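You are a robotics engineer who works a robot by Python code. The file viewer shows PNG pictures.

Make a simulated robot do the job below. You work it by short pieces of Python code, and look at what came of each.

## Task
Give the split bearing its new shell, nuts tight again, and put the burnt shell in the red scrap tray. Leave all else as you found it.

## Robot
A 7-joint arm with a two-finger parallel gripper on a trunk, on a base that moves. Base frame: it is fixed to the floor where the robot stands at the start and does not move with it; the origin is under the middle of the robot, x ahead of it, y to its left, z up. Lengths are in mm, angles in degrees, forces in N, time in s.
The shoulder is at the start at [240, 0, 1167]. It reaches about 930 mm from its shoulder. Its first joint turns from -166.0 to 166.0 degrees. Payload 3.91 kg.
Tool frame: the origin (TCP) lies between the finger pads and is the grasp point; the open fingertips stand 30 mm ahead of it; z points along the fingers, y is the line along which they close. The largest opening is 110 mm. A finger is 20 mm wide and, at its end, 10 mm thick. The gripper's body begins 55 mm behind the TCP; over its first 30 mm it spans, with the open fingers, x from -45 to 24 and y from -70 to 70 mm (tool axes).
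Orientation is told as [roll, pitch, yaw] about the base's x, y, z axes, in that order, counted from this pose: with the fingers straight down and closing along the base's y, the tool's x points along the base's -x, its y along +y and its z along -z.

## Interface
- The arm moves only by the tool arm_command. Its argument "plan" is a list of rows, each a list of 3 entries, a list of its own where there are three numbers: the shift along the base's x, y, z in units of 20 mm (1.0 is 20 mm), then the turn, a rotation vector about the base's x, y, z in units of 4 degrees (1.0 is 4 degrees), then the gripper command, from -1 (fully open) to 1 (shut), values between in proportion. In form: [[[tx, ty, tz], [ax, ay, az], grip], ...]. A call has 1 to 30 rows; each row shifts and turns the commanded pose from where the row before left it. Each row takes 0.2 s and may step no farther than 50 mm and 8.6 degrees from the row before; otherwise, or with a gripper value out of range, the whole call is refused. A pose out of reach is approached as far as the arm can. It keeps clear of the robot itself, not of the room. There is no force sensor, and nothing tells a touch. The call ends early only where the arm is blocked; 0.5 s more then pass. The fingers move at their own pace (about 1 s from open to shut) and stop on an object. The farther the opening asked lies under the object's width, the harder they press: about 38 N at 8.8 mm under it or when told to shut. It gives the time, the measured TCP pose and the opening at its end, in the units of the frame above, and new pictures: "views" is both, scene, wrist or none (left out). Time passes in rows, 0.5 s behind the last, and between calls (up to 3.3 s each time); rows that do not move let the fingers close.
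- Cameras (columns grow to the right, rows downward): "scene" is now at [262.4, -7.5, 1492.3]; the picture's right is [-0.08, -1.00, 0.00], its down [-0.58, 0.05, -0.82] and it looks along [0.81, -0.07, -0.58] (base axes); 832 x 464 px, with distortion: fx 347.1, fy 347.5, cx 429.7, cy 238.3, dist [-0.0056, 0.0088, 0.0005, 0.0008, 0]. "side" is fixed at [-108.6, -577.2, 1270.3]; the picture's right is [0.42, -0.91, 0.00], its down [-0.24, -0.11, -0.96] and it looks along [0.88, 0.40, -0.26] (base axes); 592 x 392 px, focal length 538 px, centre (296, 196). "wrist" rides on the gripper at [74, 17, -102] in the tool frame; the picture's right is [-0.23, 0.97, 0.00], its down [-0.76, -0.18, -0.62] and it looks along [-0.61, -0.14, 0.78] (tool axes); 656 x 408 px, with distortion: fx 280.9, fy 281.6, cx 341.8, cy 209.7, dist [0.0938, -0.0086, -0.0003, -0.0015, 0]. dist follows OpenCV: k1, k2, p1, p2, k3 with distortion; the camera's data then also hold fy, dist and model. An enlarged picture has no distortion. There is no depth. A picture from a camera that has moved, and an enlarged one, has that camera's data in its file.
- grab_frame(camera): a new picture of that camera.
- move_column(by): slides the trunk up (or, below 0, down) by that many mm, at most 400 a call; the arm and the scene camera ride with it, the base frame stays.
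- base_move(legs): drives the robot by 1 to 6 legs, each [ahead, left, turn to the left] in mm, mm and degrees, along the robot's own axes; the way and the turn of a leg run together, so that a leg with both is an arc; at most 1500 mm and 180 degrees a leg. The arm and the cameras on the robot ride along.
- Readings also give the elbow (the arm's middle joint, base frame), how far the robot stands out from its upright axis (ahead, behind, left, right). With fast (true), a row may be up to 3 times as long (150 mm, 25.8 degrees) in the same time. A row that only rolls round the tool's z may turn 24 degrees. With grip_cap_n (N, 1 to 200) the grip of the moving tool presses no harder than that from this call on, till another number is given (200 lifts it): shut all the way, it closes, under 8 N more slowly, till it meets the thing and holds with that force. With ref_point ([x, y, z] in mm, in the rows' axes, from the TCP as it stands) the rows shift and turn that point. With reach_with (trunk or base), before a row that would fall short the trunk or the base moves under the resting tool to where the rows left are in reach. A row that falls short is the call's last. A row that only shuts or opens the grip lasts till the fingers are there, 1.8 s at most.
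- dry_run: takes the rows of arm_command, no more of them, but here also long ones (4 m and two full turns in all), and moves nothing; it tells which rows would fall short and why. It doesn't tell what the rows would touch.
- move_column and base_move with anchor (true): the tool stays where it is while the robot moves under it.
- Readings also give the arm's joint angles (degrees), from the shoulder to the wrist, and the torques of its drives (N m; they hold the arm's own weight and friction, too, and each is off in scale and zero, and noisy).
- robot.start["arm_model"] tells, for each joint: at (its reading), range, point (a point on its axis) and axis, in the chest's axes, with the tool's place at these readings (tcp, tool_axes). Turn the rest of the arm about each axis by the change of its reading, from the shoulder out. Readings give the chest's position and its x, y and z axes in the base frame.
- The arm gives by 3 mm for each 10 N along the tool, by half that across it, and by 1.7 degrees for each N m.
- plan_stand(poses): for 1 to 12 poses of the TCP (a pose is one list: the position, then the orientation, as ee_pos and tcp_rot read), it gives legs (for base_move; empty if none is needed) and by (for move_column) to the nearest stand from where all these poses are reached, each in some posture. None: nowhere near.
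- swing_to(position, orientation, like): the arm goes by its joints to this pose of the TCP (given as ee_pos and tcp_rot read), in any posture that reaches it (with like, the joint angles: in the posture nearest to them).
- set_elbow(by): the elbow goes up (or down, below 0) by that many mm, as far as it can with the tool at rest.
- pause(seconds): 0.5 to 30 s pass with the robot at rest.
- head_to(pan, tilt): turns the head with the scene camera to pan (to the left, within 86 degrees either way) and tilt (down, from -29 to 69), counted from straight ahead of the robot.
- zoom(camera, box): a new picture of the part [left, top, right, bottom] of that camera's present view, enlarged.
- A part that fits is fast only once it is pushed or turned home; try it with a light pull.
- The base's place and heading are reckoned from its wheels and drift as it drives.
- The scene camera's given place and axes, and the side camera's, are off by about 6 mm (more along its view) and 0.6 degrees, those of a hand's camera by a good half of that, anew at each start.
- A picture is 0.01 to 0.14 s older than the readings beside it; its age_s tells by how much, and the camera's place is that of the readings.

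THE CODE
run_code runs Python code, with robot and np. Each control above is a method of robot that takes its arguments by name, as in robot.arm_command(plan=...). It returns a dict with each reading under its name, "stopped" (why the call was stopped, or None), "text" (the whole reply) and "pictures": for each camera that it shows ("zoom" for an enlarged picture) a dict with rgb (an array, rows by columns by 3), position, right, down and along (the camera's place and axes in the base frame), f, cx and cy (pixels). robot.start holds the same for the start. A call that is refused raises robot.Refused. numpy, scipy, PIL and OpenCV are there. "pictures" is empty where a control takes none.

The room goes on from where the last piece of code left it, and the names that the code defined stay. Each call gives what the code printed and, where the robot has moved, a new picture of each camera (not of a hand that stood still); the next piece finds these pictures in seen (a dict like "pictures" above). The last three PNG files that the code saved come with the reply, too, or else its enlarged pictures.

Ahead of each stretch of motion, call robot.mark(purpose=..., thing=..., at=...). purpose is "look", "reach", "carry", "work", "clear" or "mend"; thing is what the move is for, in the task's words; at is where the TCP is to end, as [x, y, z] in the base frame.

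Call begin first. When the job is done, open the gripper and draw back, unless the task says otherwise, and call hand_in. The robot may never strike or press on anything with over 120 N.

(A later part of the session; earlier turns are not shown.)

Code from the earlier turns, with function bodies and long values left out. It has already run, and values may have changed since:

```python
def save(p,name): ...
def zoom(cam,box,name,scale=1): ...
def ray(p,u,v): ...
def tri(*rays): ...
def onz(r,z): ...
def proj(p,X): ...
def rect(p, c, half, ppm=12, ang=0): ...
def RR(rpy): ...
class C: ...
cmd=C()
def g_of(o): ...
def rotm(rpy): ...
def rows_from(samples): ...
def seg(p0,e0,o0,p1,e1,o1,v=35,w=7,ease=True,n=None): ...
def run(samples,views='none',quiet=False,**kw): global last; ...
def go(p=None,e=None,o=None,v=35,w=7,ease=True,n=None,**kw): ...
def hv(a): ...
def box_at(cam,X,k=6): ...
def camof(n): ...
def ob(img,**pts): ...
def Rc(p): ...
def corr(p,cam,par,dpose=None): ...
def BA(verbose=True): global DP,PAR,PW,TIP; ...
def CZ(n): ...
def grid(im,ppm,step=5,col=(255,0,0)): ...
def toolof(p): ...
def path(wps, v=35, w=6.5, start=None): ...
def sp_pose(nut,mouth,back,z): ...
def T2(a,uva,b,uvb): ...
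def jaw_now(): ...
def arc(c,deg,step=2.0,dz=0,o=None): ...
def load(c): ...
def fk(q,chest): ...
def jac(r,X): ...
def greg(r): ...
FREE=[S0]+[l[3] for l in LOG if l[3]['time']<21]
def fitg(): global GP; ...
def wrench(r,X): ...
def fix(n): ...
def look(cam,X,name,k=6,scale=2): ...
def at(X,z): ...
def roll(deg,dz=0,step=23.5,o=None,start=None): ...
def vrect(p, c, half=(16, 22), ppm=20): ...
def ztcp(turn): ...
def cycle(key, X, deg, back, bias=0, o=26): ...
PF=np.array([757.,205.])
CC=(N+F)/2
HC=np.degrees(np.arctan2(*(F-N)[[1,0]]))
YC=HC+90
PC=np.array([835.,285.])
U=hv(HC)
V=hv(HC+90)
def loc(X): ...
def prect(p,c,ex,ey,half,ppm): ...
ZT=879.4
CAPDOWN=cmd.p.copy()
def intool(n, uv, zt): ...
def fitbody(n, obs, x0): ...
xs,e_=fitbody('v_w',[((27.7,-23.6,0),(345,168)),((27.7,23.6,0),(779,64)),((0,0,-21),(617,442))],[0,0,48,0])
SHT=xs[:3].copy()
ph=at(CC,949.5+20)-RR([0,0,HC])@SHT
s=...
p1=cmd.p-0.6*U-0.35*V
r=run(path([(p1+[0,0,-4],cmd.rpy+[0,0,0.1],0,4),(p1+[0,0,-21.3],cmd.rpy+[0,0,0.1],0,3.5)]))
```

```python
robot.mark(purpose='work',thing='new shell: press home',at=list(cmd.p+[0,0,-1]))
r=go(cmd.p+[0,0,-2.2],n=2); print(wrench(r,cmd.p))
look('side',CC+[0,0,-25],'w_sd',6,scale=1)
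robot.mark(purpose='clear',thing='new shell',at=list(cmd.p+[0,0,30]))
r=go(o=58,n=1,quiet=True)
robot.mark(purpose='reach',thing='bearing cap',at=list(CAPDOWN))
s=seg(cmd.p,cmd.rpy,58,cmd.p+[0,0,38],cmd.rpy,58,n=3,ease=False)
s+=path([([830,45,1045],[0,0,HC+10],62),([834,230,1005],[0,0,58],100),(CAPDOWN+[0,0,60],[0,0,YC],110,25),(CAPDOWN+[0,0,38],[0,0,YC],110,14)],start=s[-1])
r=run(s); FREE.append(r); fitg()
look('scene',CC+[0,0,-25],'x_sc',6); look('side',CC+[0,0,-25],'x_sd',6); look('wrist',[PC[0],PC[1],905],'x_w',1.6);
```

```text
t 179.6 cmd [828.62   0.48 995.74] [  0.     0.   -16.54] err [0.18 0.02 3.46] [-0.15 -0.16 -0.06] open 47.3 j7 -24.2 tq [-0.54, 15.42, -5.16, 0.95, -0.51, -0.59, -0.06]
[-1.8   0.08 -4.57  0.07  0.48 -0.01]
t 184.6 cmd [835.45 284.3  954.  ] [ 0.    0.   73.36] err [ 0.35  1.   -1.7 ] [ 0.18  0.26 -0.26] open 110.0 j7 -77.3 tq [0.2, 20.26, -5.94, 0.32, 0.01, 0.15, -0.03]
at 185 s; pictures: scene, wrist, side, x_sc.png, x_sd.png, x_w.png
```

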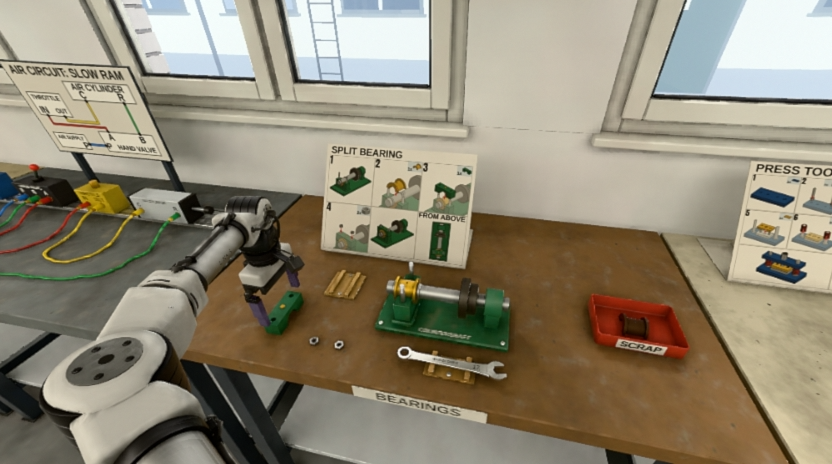

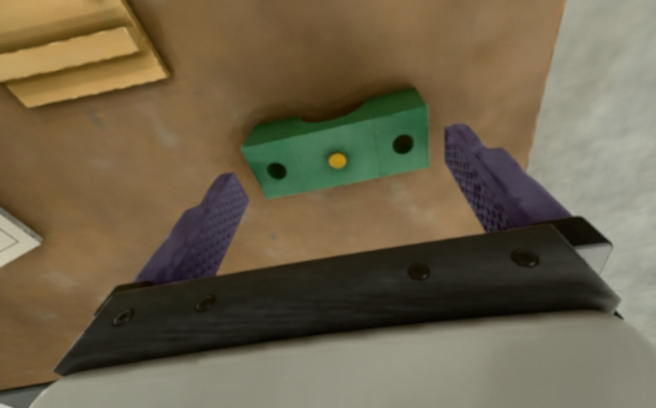

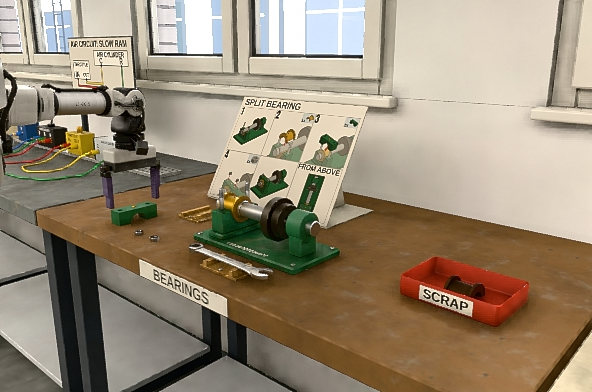

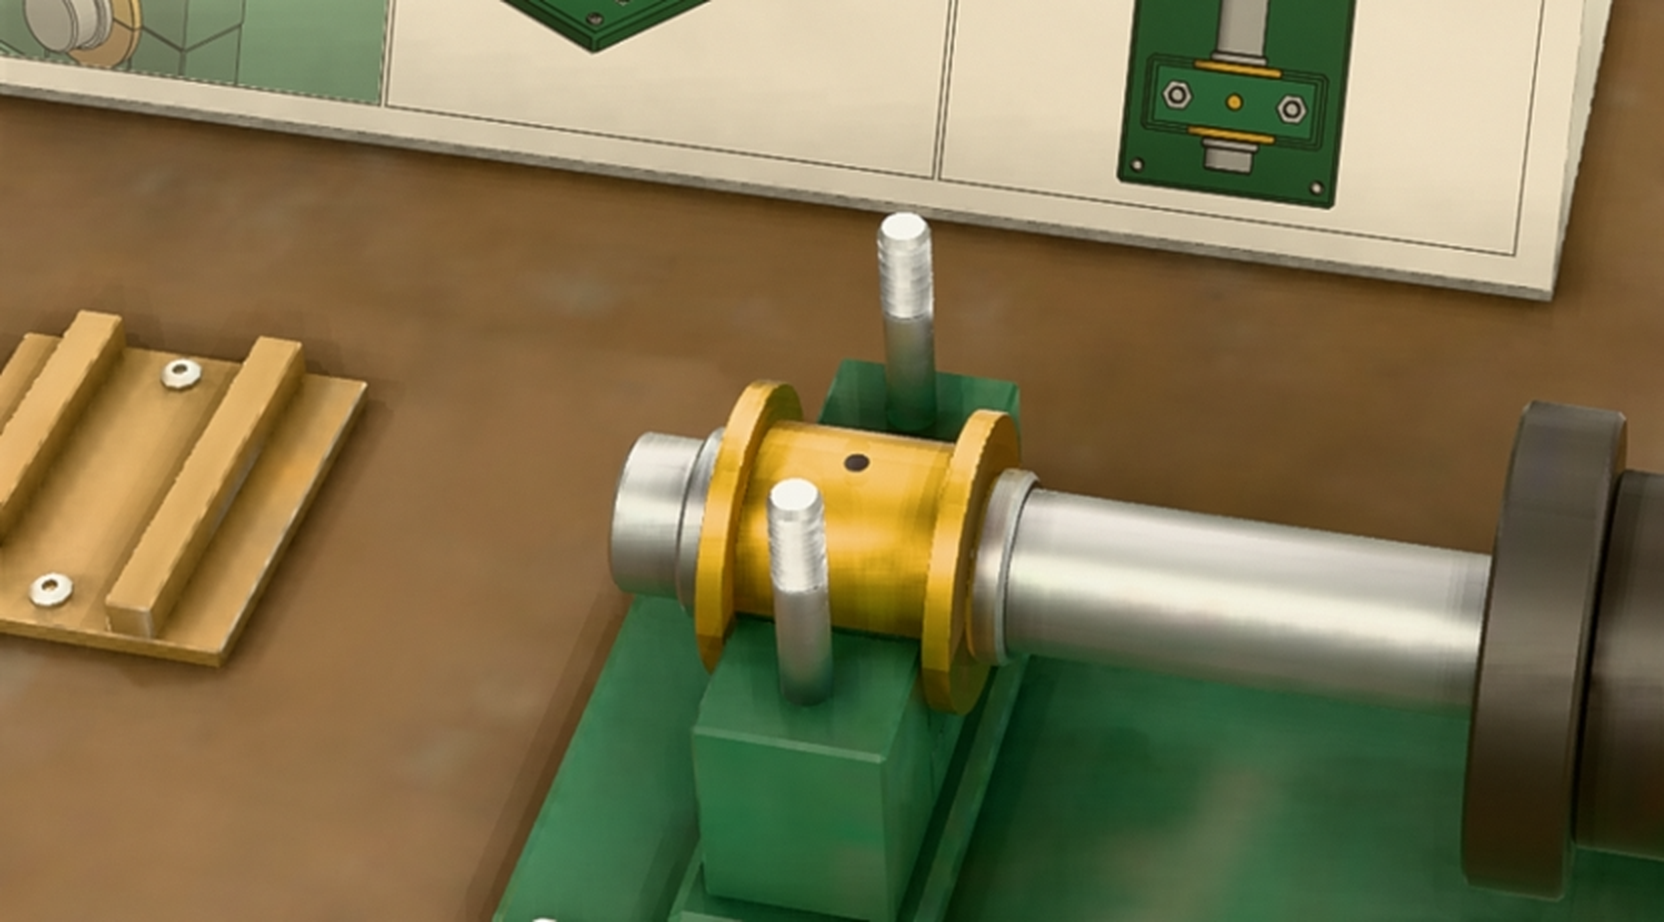

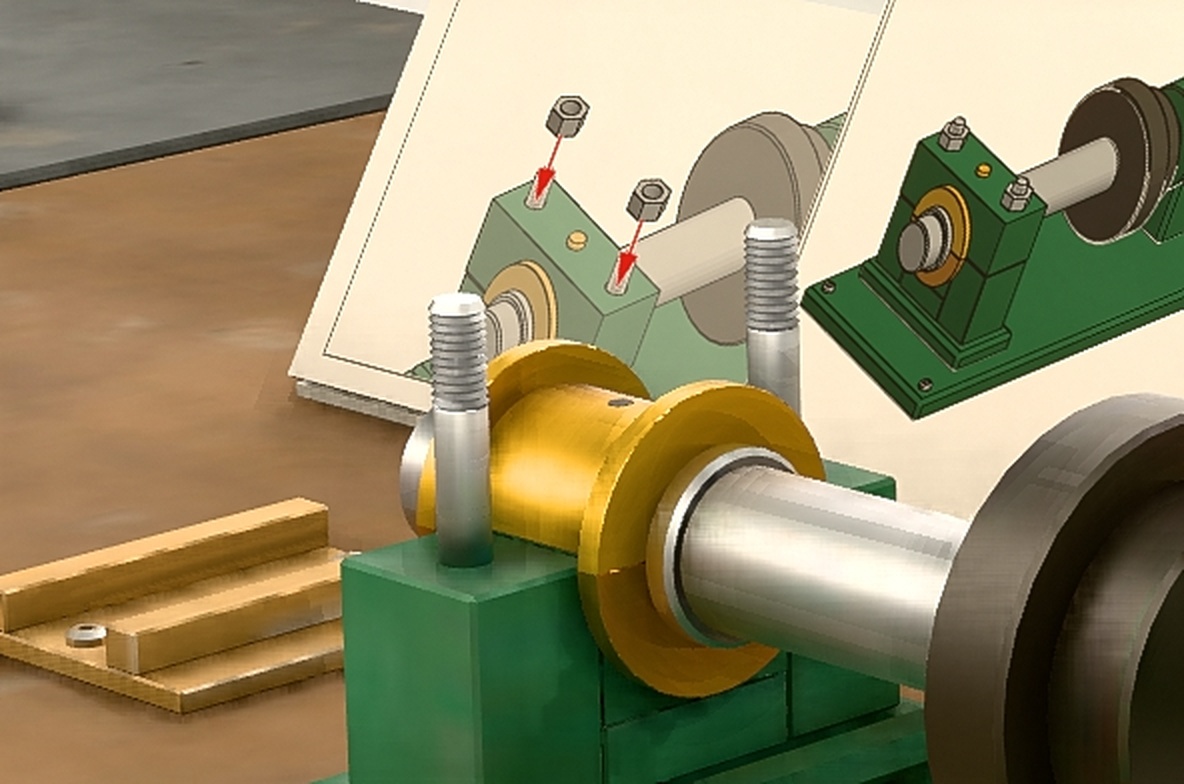

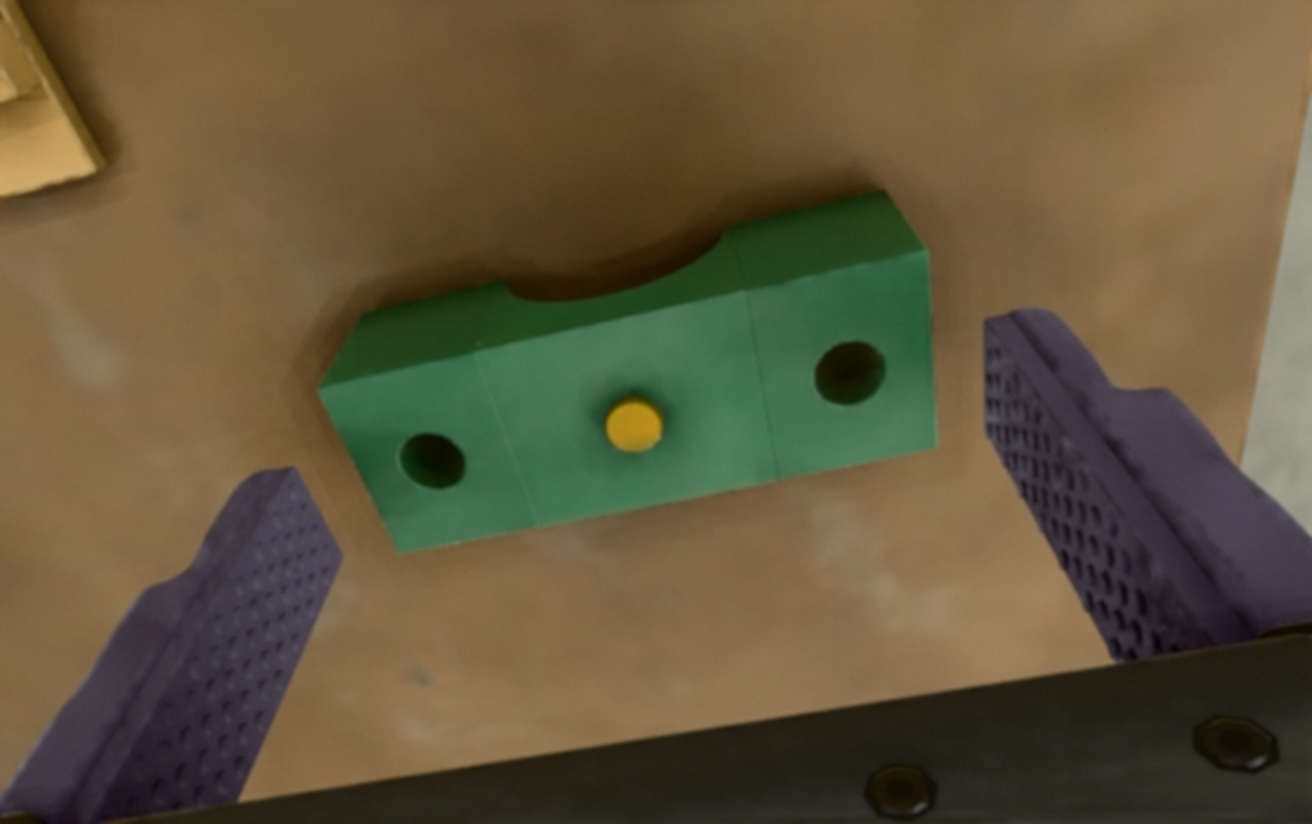

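```python
def capfit(n,NR,NL,FR,FL,oil,z0):
    return fitbody(n,[((17.5,50.7,0),NR),((-17.5,50.7,0),NL),((17.5,-50.7,0),FR),((-17.5,-50.7,0),FL),((0,0,-3),oil)],[0,0,z0,0])
print('seated, hover',capfit('n_w',(939,239),(945,434),(328,373),(407,537),(641,412),40))
print('held',capfit('refC',(995,224),(994,446),(243,383),(353,558),(628,425),4))
xc,e_=capfit('x_w',(927,251),(937,448),(319,391),(399,553),(634,428),40); print('now',xc,e_)
pg=cmd.p+RR(cmd.rpy)@np.array([xc[0],xc[1],xc[2]-3.8])
r=go(pg,cmd.rpy-[0,0,xc[3]],n=4); print(wrench(r,cmd.p))
r=go(o=0,n=1)
robot.mark(purpose='carry',thing='bearing cap onto the studs',at=[CC[0],CC[1],986])
s=seg(cmd.p,cmd.rpy,0,cmd.p+[0,0,14],cmd.rpy,0,n=2,ease=False)
s+=path([(at(PC+[-1,-45],1005),[0,0,YC],0,24),(at(CC+[0,50,0],1050),[0,0,YC],0,28),(at(CC+[0,3,0],1046),[0,0,YC],0,18),(at(CC,1037),[0,0,YC],0,6)],start=s[-1])
print(np.array([loc(x[0]) for x in s]))
r=run(s); print(wrench(r,cmd.p))
look('scene',CC+[0,0,0],'y_sc',6); look('side',CC+[0,0,0],'y_sd',6); look('wrist',CC+[0,0,15],'y_w',1.6);
```

```text
seated, hover (array([-0.53,  0.11, 40.86,  0.22]), np.float64(1.5204185052249386))
held (array([ 0.37,  0.04,  4.27, -0.27]), np.float64(1.8687111167860166))
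now [-0.49 -0.43 41.15 -0.25] 1.1885938085965222
t 185.7 cmd [836.   284.65 916.65] [ 0.    0.   73.62] err [-1.2   1.25 -0.45] [0.08 0.29 0.08] open 110.0 j7 -77.4 tq [-0.54, 21.08, -6.09, 0.9, 0.02, 0.13, -0.1]
[-2.9  -1.31  0.75  0.32 -0.58  0.04]
t 186.7 cmd [836.   284.65 916.65] [ 0.    0.   73.62] err [-1.    1.05 -0.25] [ 0.1  -0.03  0.08] open 102.0 j7 -77.4 tq [-0.96, 20.87, -6.55, 1.15, -0.06, 0.45, -0.12]
[[ -74.65  273.53  923.65]
 [ -74.65  273.53  930.65]
 [ -73.09  267.39  949.54]
 [ -70.76  258.43  969.94]
 [ -67.61  246.47  989.4 ]
 [ -63.67  231.58 1004.65]
 [ -58.38  211.59 1015.57]
 [ -51.08  183.94 1026.  ]
 [ -42.4   151.24 1035.34]
 [ -33.13  116.74 1042.93]
 [ -24.13   83.9  1048.22]
 [ -16.22   55.98 1050.79]
 [  -9.45   33.19 1050.68]
 [  -3.3    12.62 1049.18]
 [  -0.24    2.38 1047.04]
 [   0.41    0.2  1043.17]
 [   0.63   -0.54 1038.  ]]
t 190.6 cmd [ 829.67    0.5  1038.  ] [ 0.    0.   73.36] err [ 1.33  0.5  -0.7 ] [ 0.25  0.13 -0.26] open 102.0 j7 -112.8 tq [0.02, 20.13, -9.49, -1.07, 0.04, 0.16, -0.01]
[ 2.82 -0.72  5.54  0.19  0.53 -0.06]
at 191 s; pictures: scene, wrist, side, y_sc.png, y_sd.png, y_w.png
```

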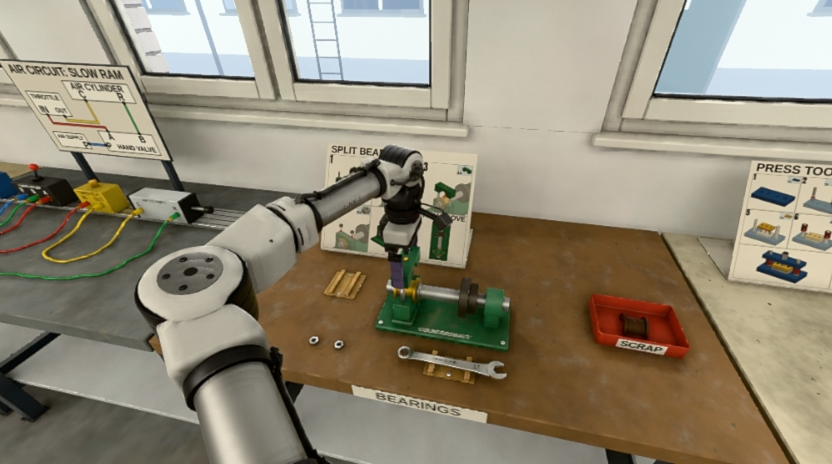

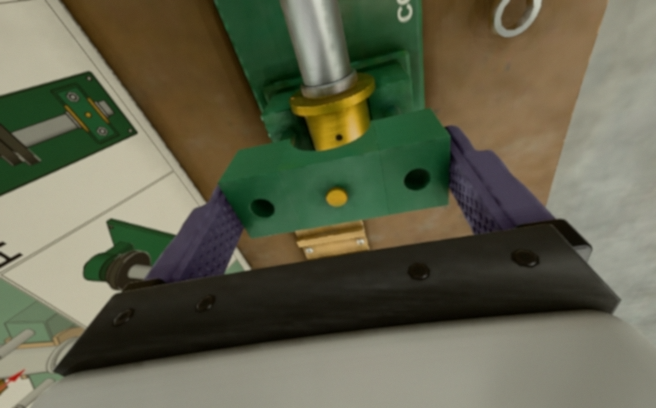

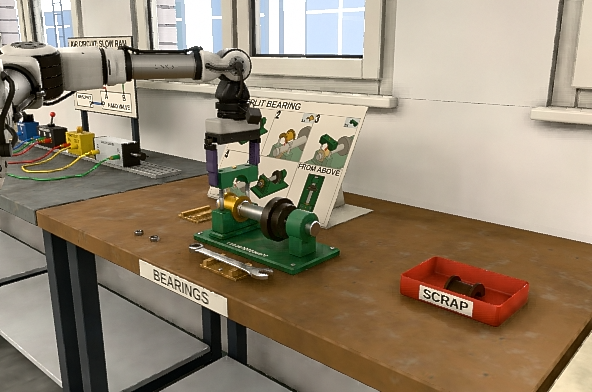

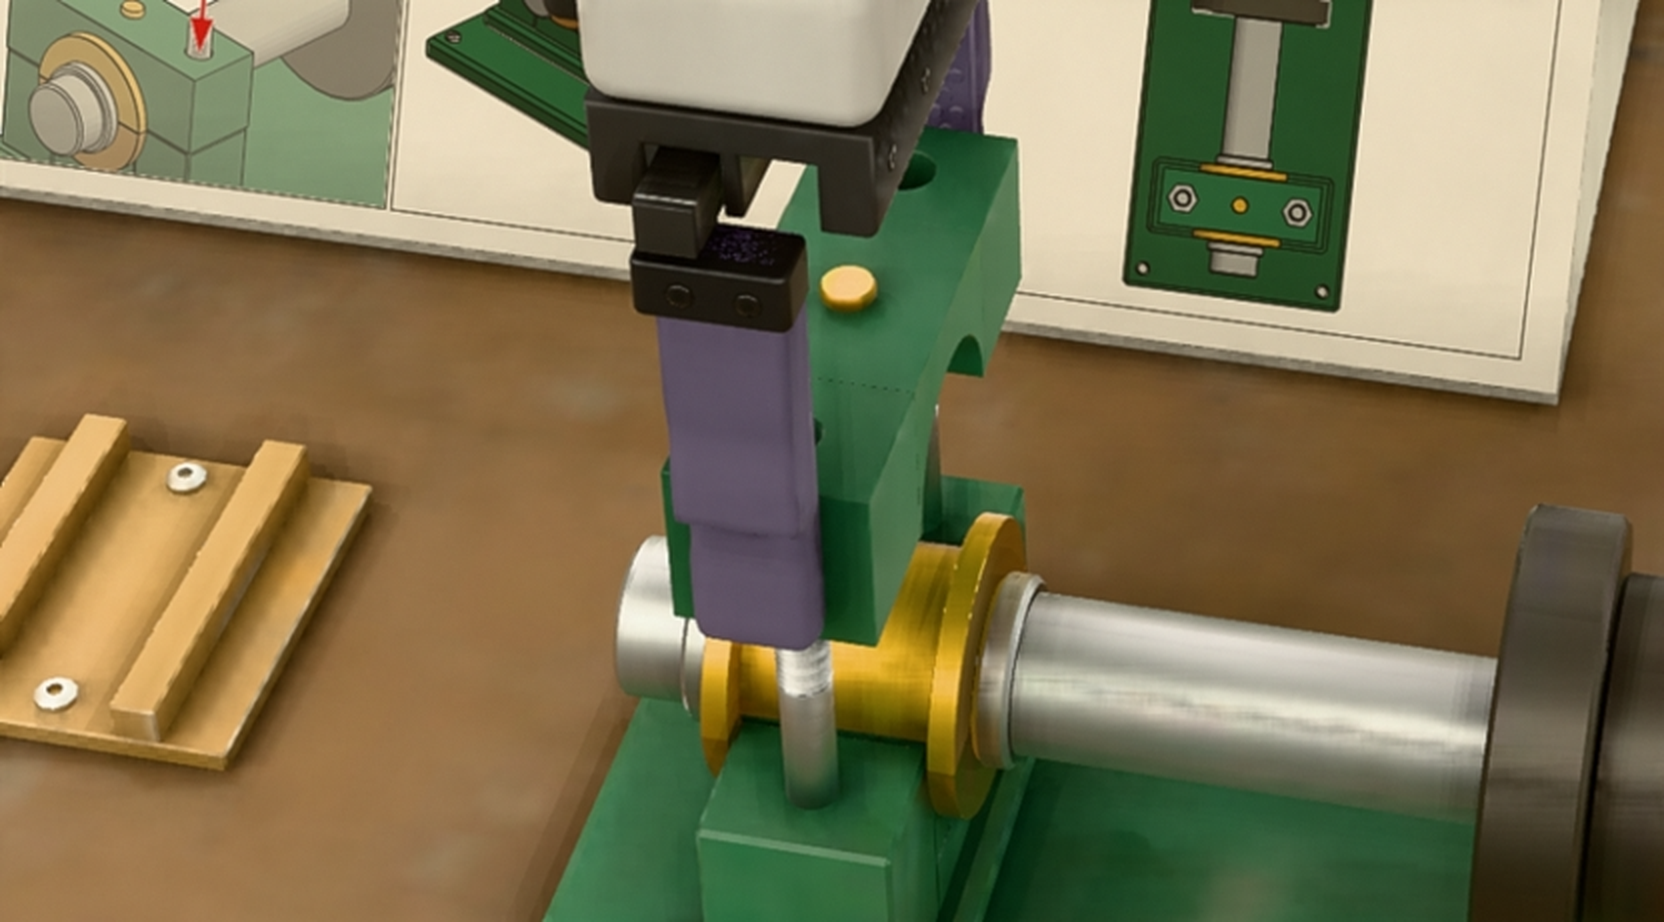

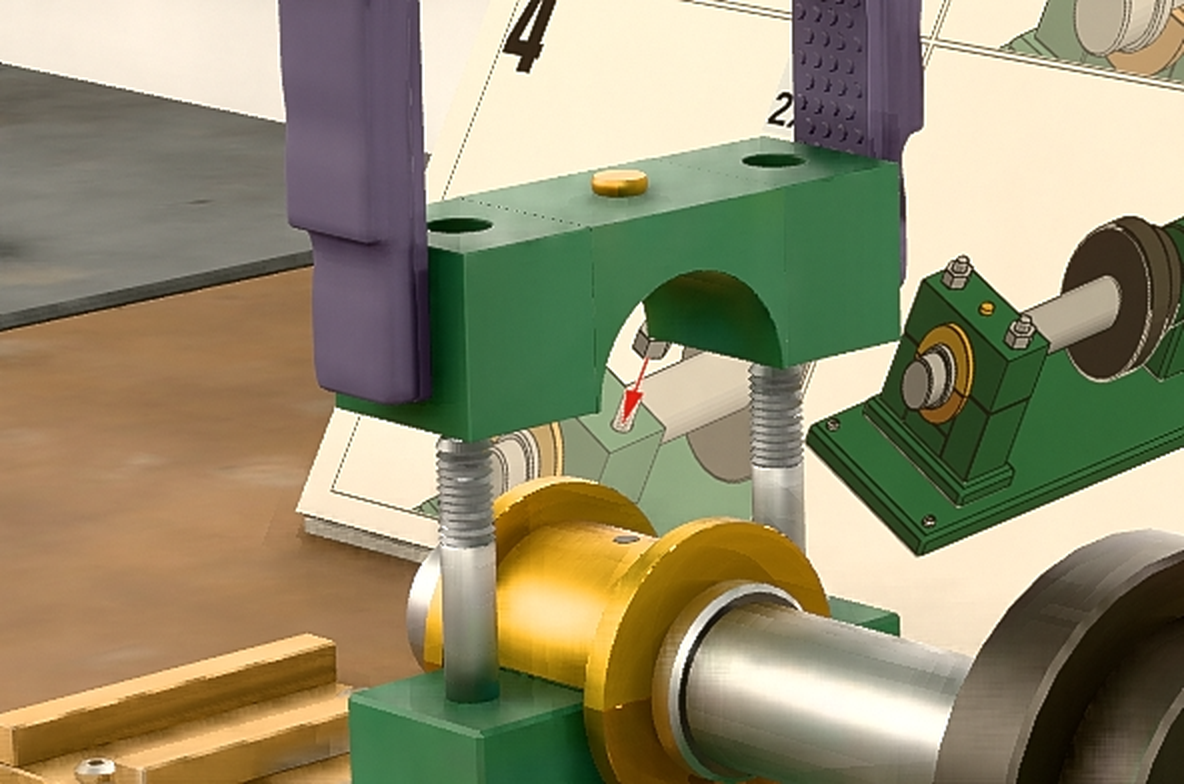

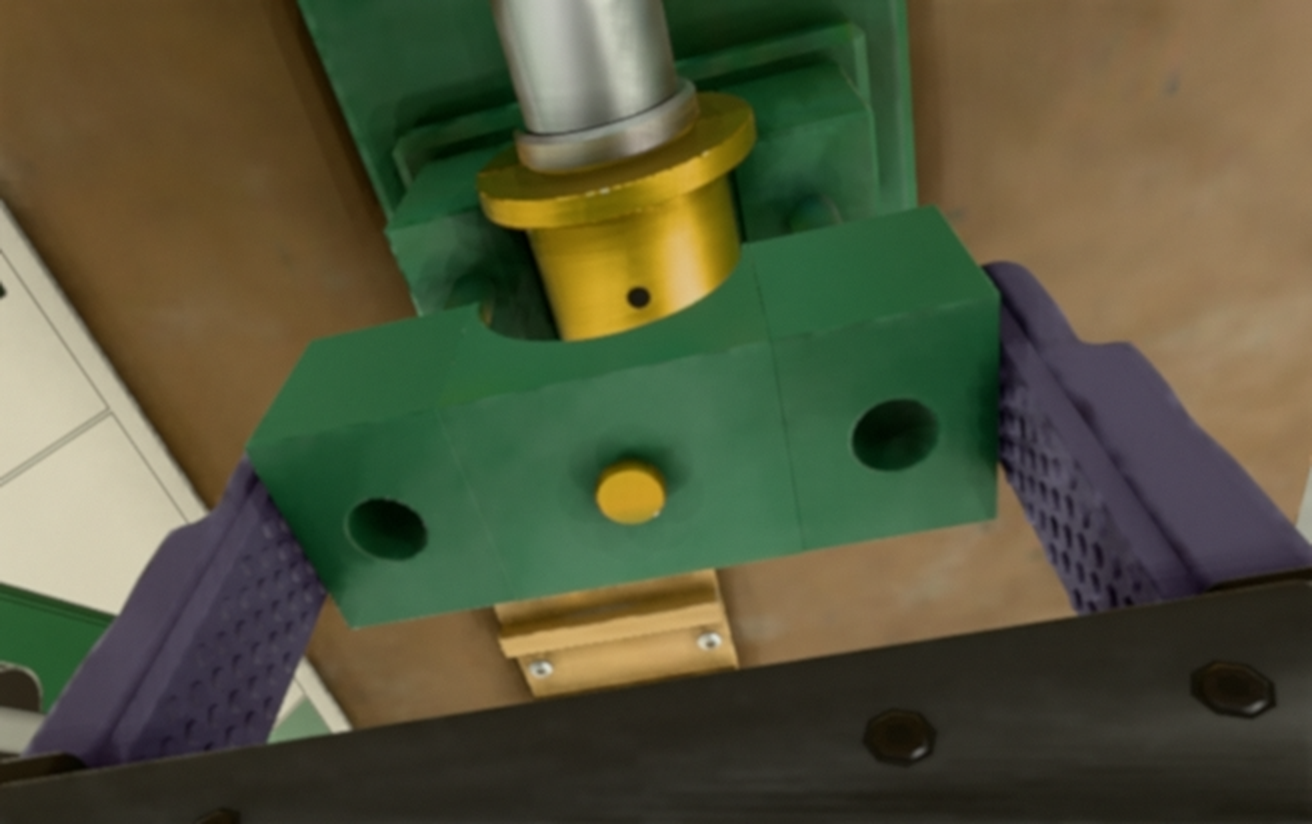

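```python
for nm,a,b,a0,b0 in [('NR',(869,502),(464,251),(882,531),(326,334)),('FR',(1017,140),(896,162),(1020,156),(751,224)),('oil',(849,284),(619,177),(860,306),(476,246)),('NRb',(876,644),(471,443),(889,661),(332,517))]:
    x=T2('y_sc',a,'y_sd',b); x0=T2('sc1',a0,'sd1',b0); print(nm,loc(x),x[3].round(2),loc(x0),loc(x)-loc(x0))
print('held',capfit('y_w',(999,296),(997,517),(246,454),(355,628),(631,495),4))
print('hole',intool('y_w',(638,297),cmd.p[2]-1-970.5))
```

```text
NR [ -51.12  -17.87 1033.88] 0.22 [-50.93 -17.72 982.12] [-0.19 -0.15 51.76]
FR [  49.94  -18.41 1033.34] 0.19 [ 50.52 -17.61 982.07] [-0.58 -0.8  51.27]
oil [  -0.15   -0.45 1036.09] 0.02 [  0.04   0.18 984.82] [-0.19 -0.63 51.27]
NRb [ -50.04  -17.11 1000.45] 0.14 [-50.52 -17.38 949.52] [ 0.48  0.27 50.93]
held (array([ 0.26,  0.04,  4.72, -0.13]), np.float64(2.4292289589981806))
hole [ 0.76  0.24 66.5 ]
at 191 s; pictures: none, as the robot has not moved
```

```python
p1=cmd.p+0.35*V
r=run(path([(p1+[0,0,-10],cmd.rpy+[0,0,0.1],0,3)])); w=wrench(r,cmd.p); print(w)
assert w[2]>0
r=run(path([(p1+[0,0,-22],cmd.rpy,0,6),(p1+[0,0,-45],cmd.rpy,0,5),(p1+[0,0,-51.5],cmd.rpy,0,3)])); print(wrench(r,cmd.p))
look('scene',CC+[0,0,-20],'y_sc',6); look('side',CC+[0,0,-20],'y_sd',6); look('wrist',CC+[0,0,-15],'y_w',1.6);
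```

```text
t 191.8 cmd [ 829.77    0.83 1028.  ] [ 0.    0.   73.46] err [ 0.93  0.67 -0.4 ] [ 0.15  0.16 -0.36] open 102.0 j7 -112.9 tq [-0.07, 20.12, -9.19, -1.08, 0.04, 0.06, -0.03]
[ 3.26 -0.59  5.21  0.23  0.7  -0.04]
t 193.9 cmd [829.77   0.83 986.5 ] [ 0.    0.   73.46] err [0.03 0.97 0.7 ] [ 0.22  0.04 -0.36] open 102.0 j7 -113.6 tq [-0.65, 18.9, -8.74, 0.1, -0.05, -0.02, -0.07]
[-1.14  0.27  3.    0.02 -0.08  0.01]
at 194 s; pictures: scene, wrist, side, y_sc.png, y_sd.png, y_w.png
```

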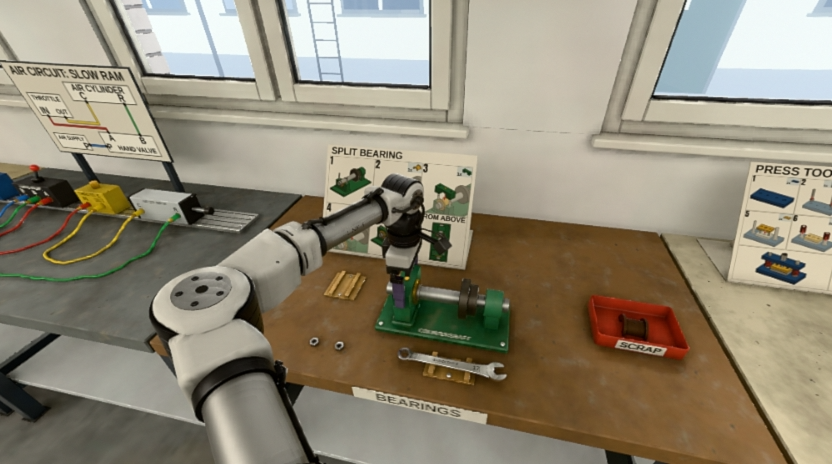

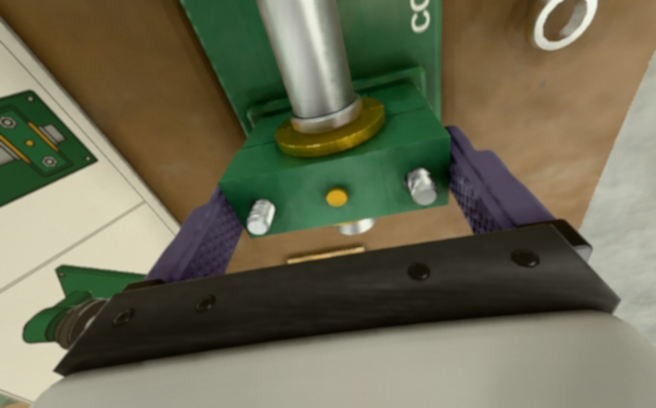

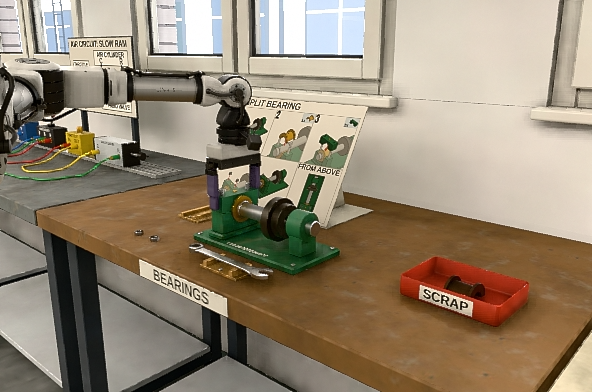

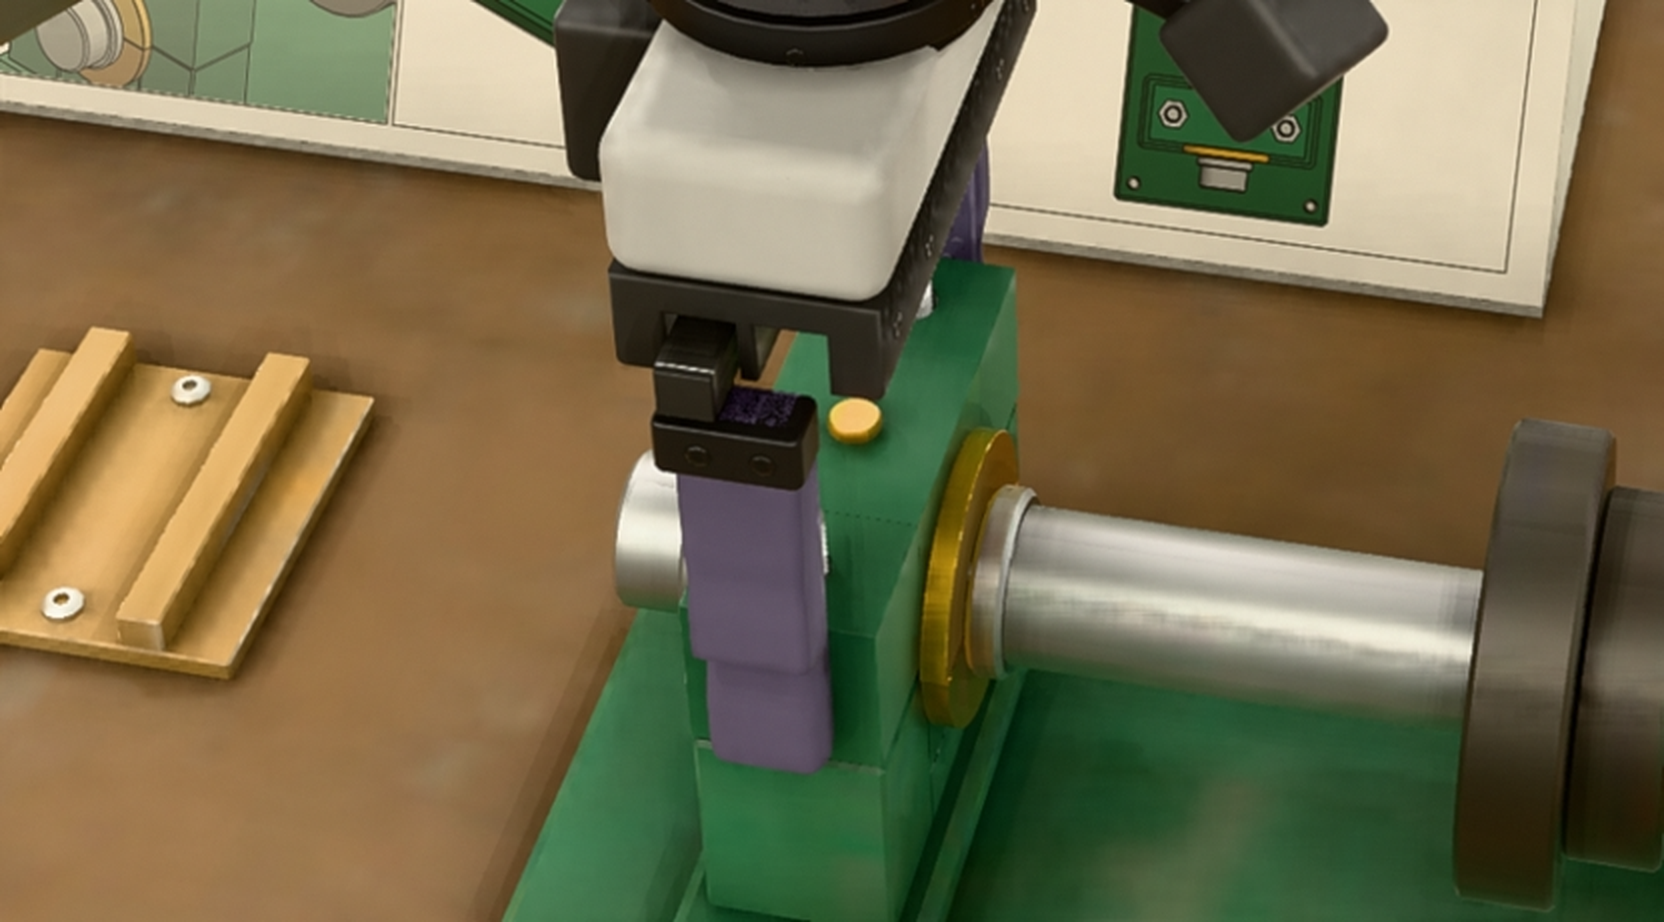

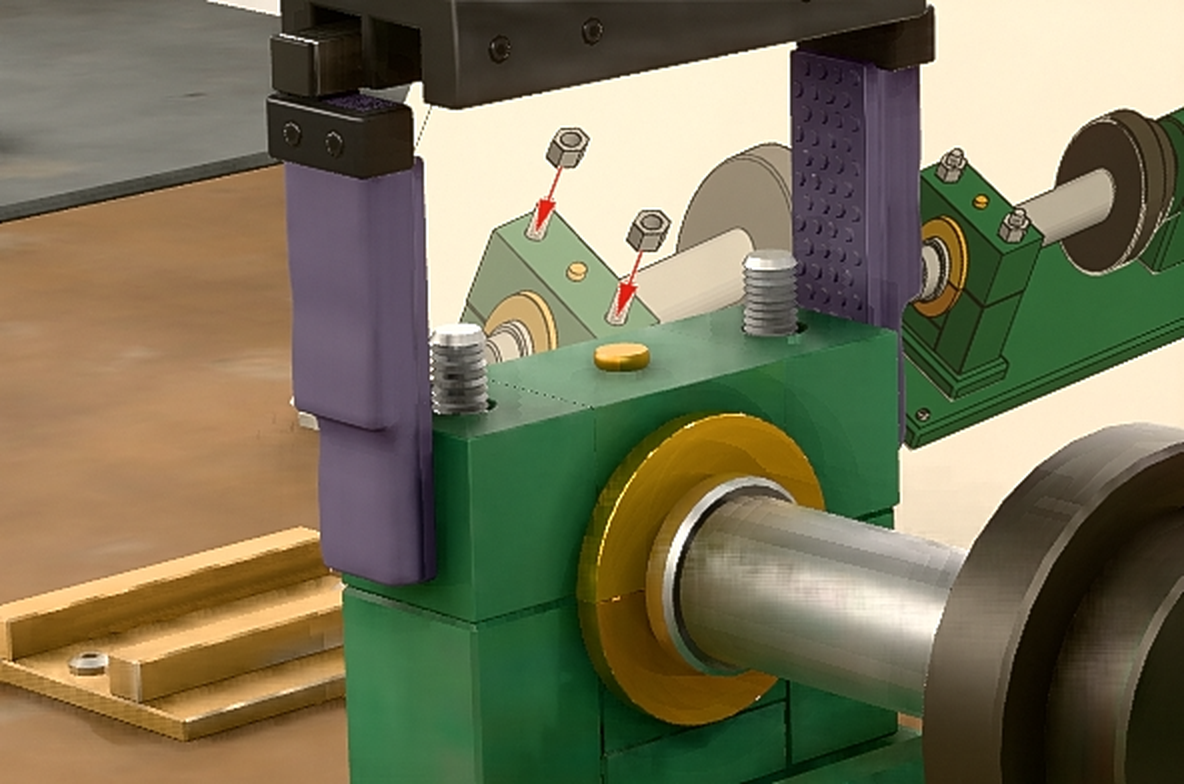

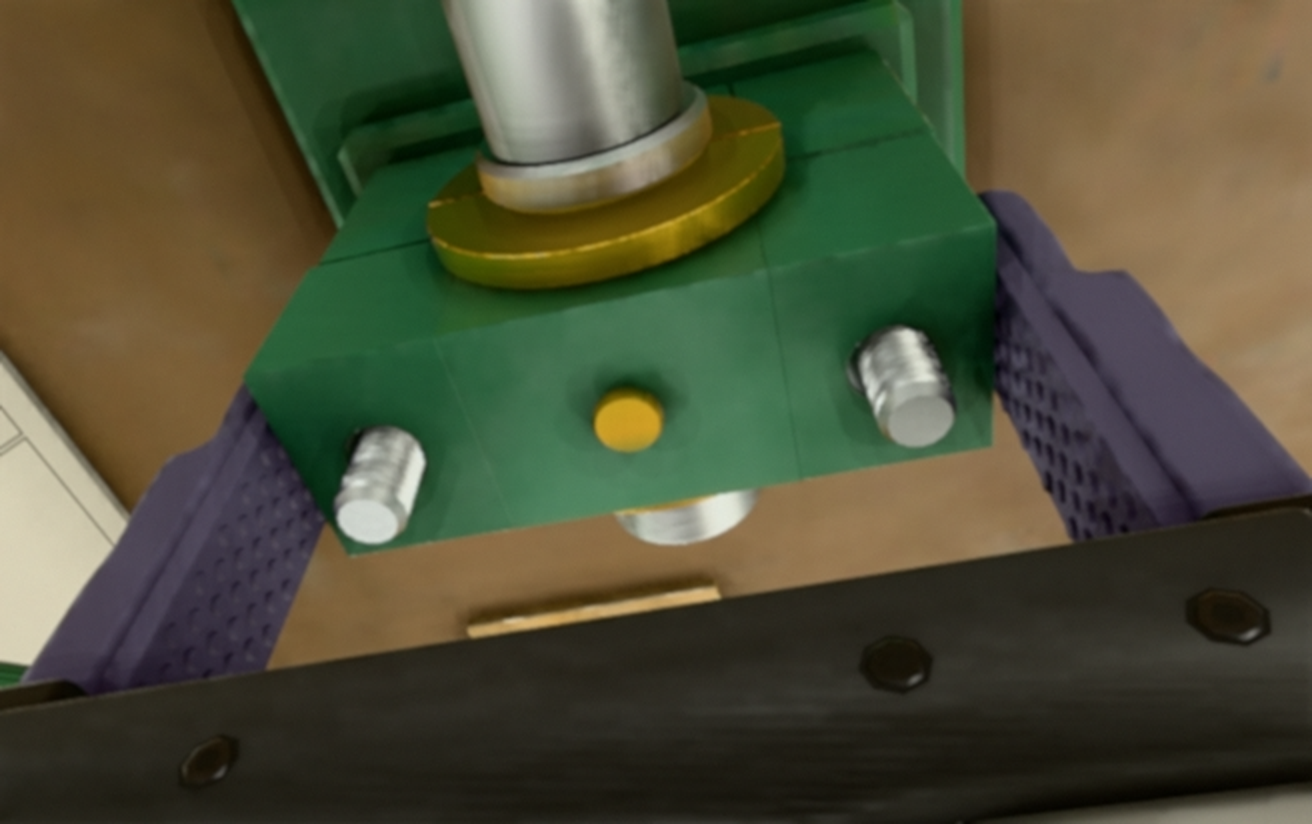

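```python
robot.mark(purpose='work',thing='bearing cap: press home',at=list(cmd.p+[0,0,-1]))
r=go(cmd.p+[0,0,-3],n=2); print(wrench(r,cmd.p))
robot.mark(purpose='clear',thing='bearing cap',at=list(cmd.p+[0,0,45]))
r=go(o=110,n=1,quiet=True)
robot.mark(purpose='reach',thing='far nut',at=[PF[0],PF[1],ZT+31.3])
s=seg(cmd.p,cmd.rpy,110,at(CC,1024),cmd.rpy,110,n=3,ease=False)
s+=path([([820,35,1045],[0,0,74],95,22),([768,175,990],[0,0,75],40),(at(PF,ZT+62),[0,0,75],28,25),(at(PF,ZT+46),[0,0,75],28,12)],start=s[-1])
r=run(s); FREE.append(r); fitg()
look('scene',CC+[0,0,-20],'z_sc',6); look('side',CC+[0,0,-20],'z_sd',6); look('wrist',[PF[0],PF[1],890],'z_w',4);
```

```text
t 194.4 cmd [829.77   0.83 983.5 ] [ 0.    0.   73.46] err [-0.37  1.17  3.6 ] [ 0.12  0.07 -0.36] open 102.0 j7 -113.6 tq [-0.44, 17.04, -7.1, 0.34, 0.08, 0.29, -0.05]
[-0.78 -0.04 -1.84 -0.02 -0.32 -0.01]
t 198.5 cmd [757.45 204.3  926.4 ] [ 0.  0. 75.] err [ 0.35 -0.1  -0.1 ] [-0.03 -0.1  -0.2 ] open 27.8 j7 -98.5 tq [-0.45, 17.48, -7.71, 1.04, -0.04, 0.11, -0.1]
at 199 s; pictures: scene, wrist, side, z_sc.png, z_sd.png, z_w.png
```

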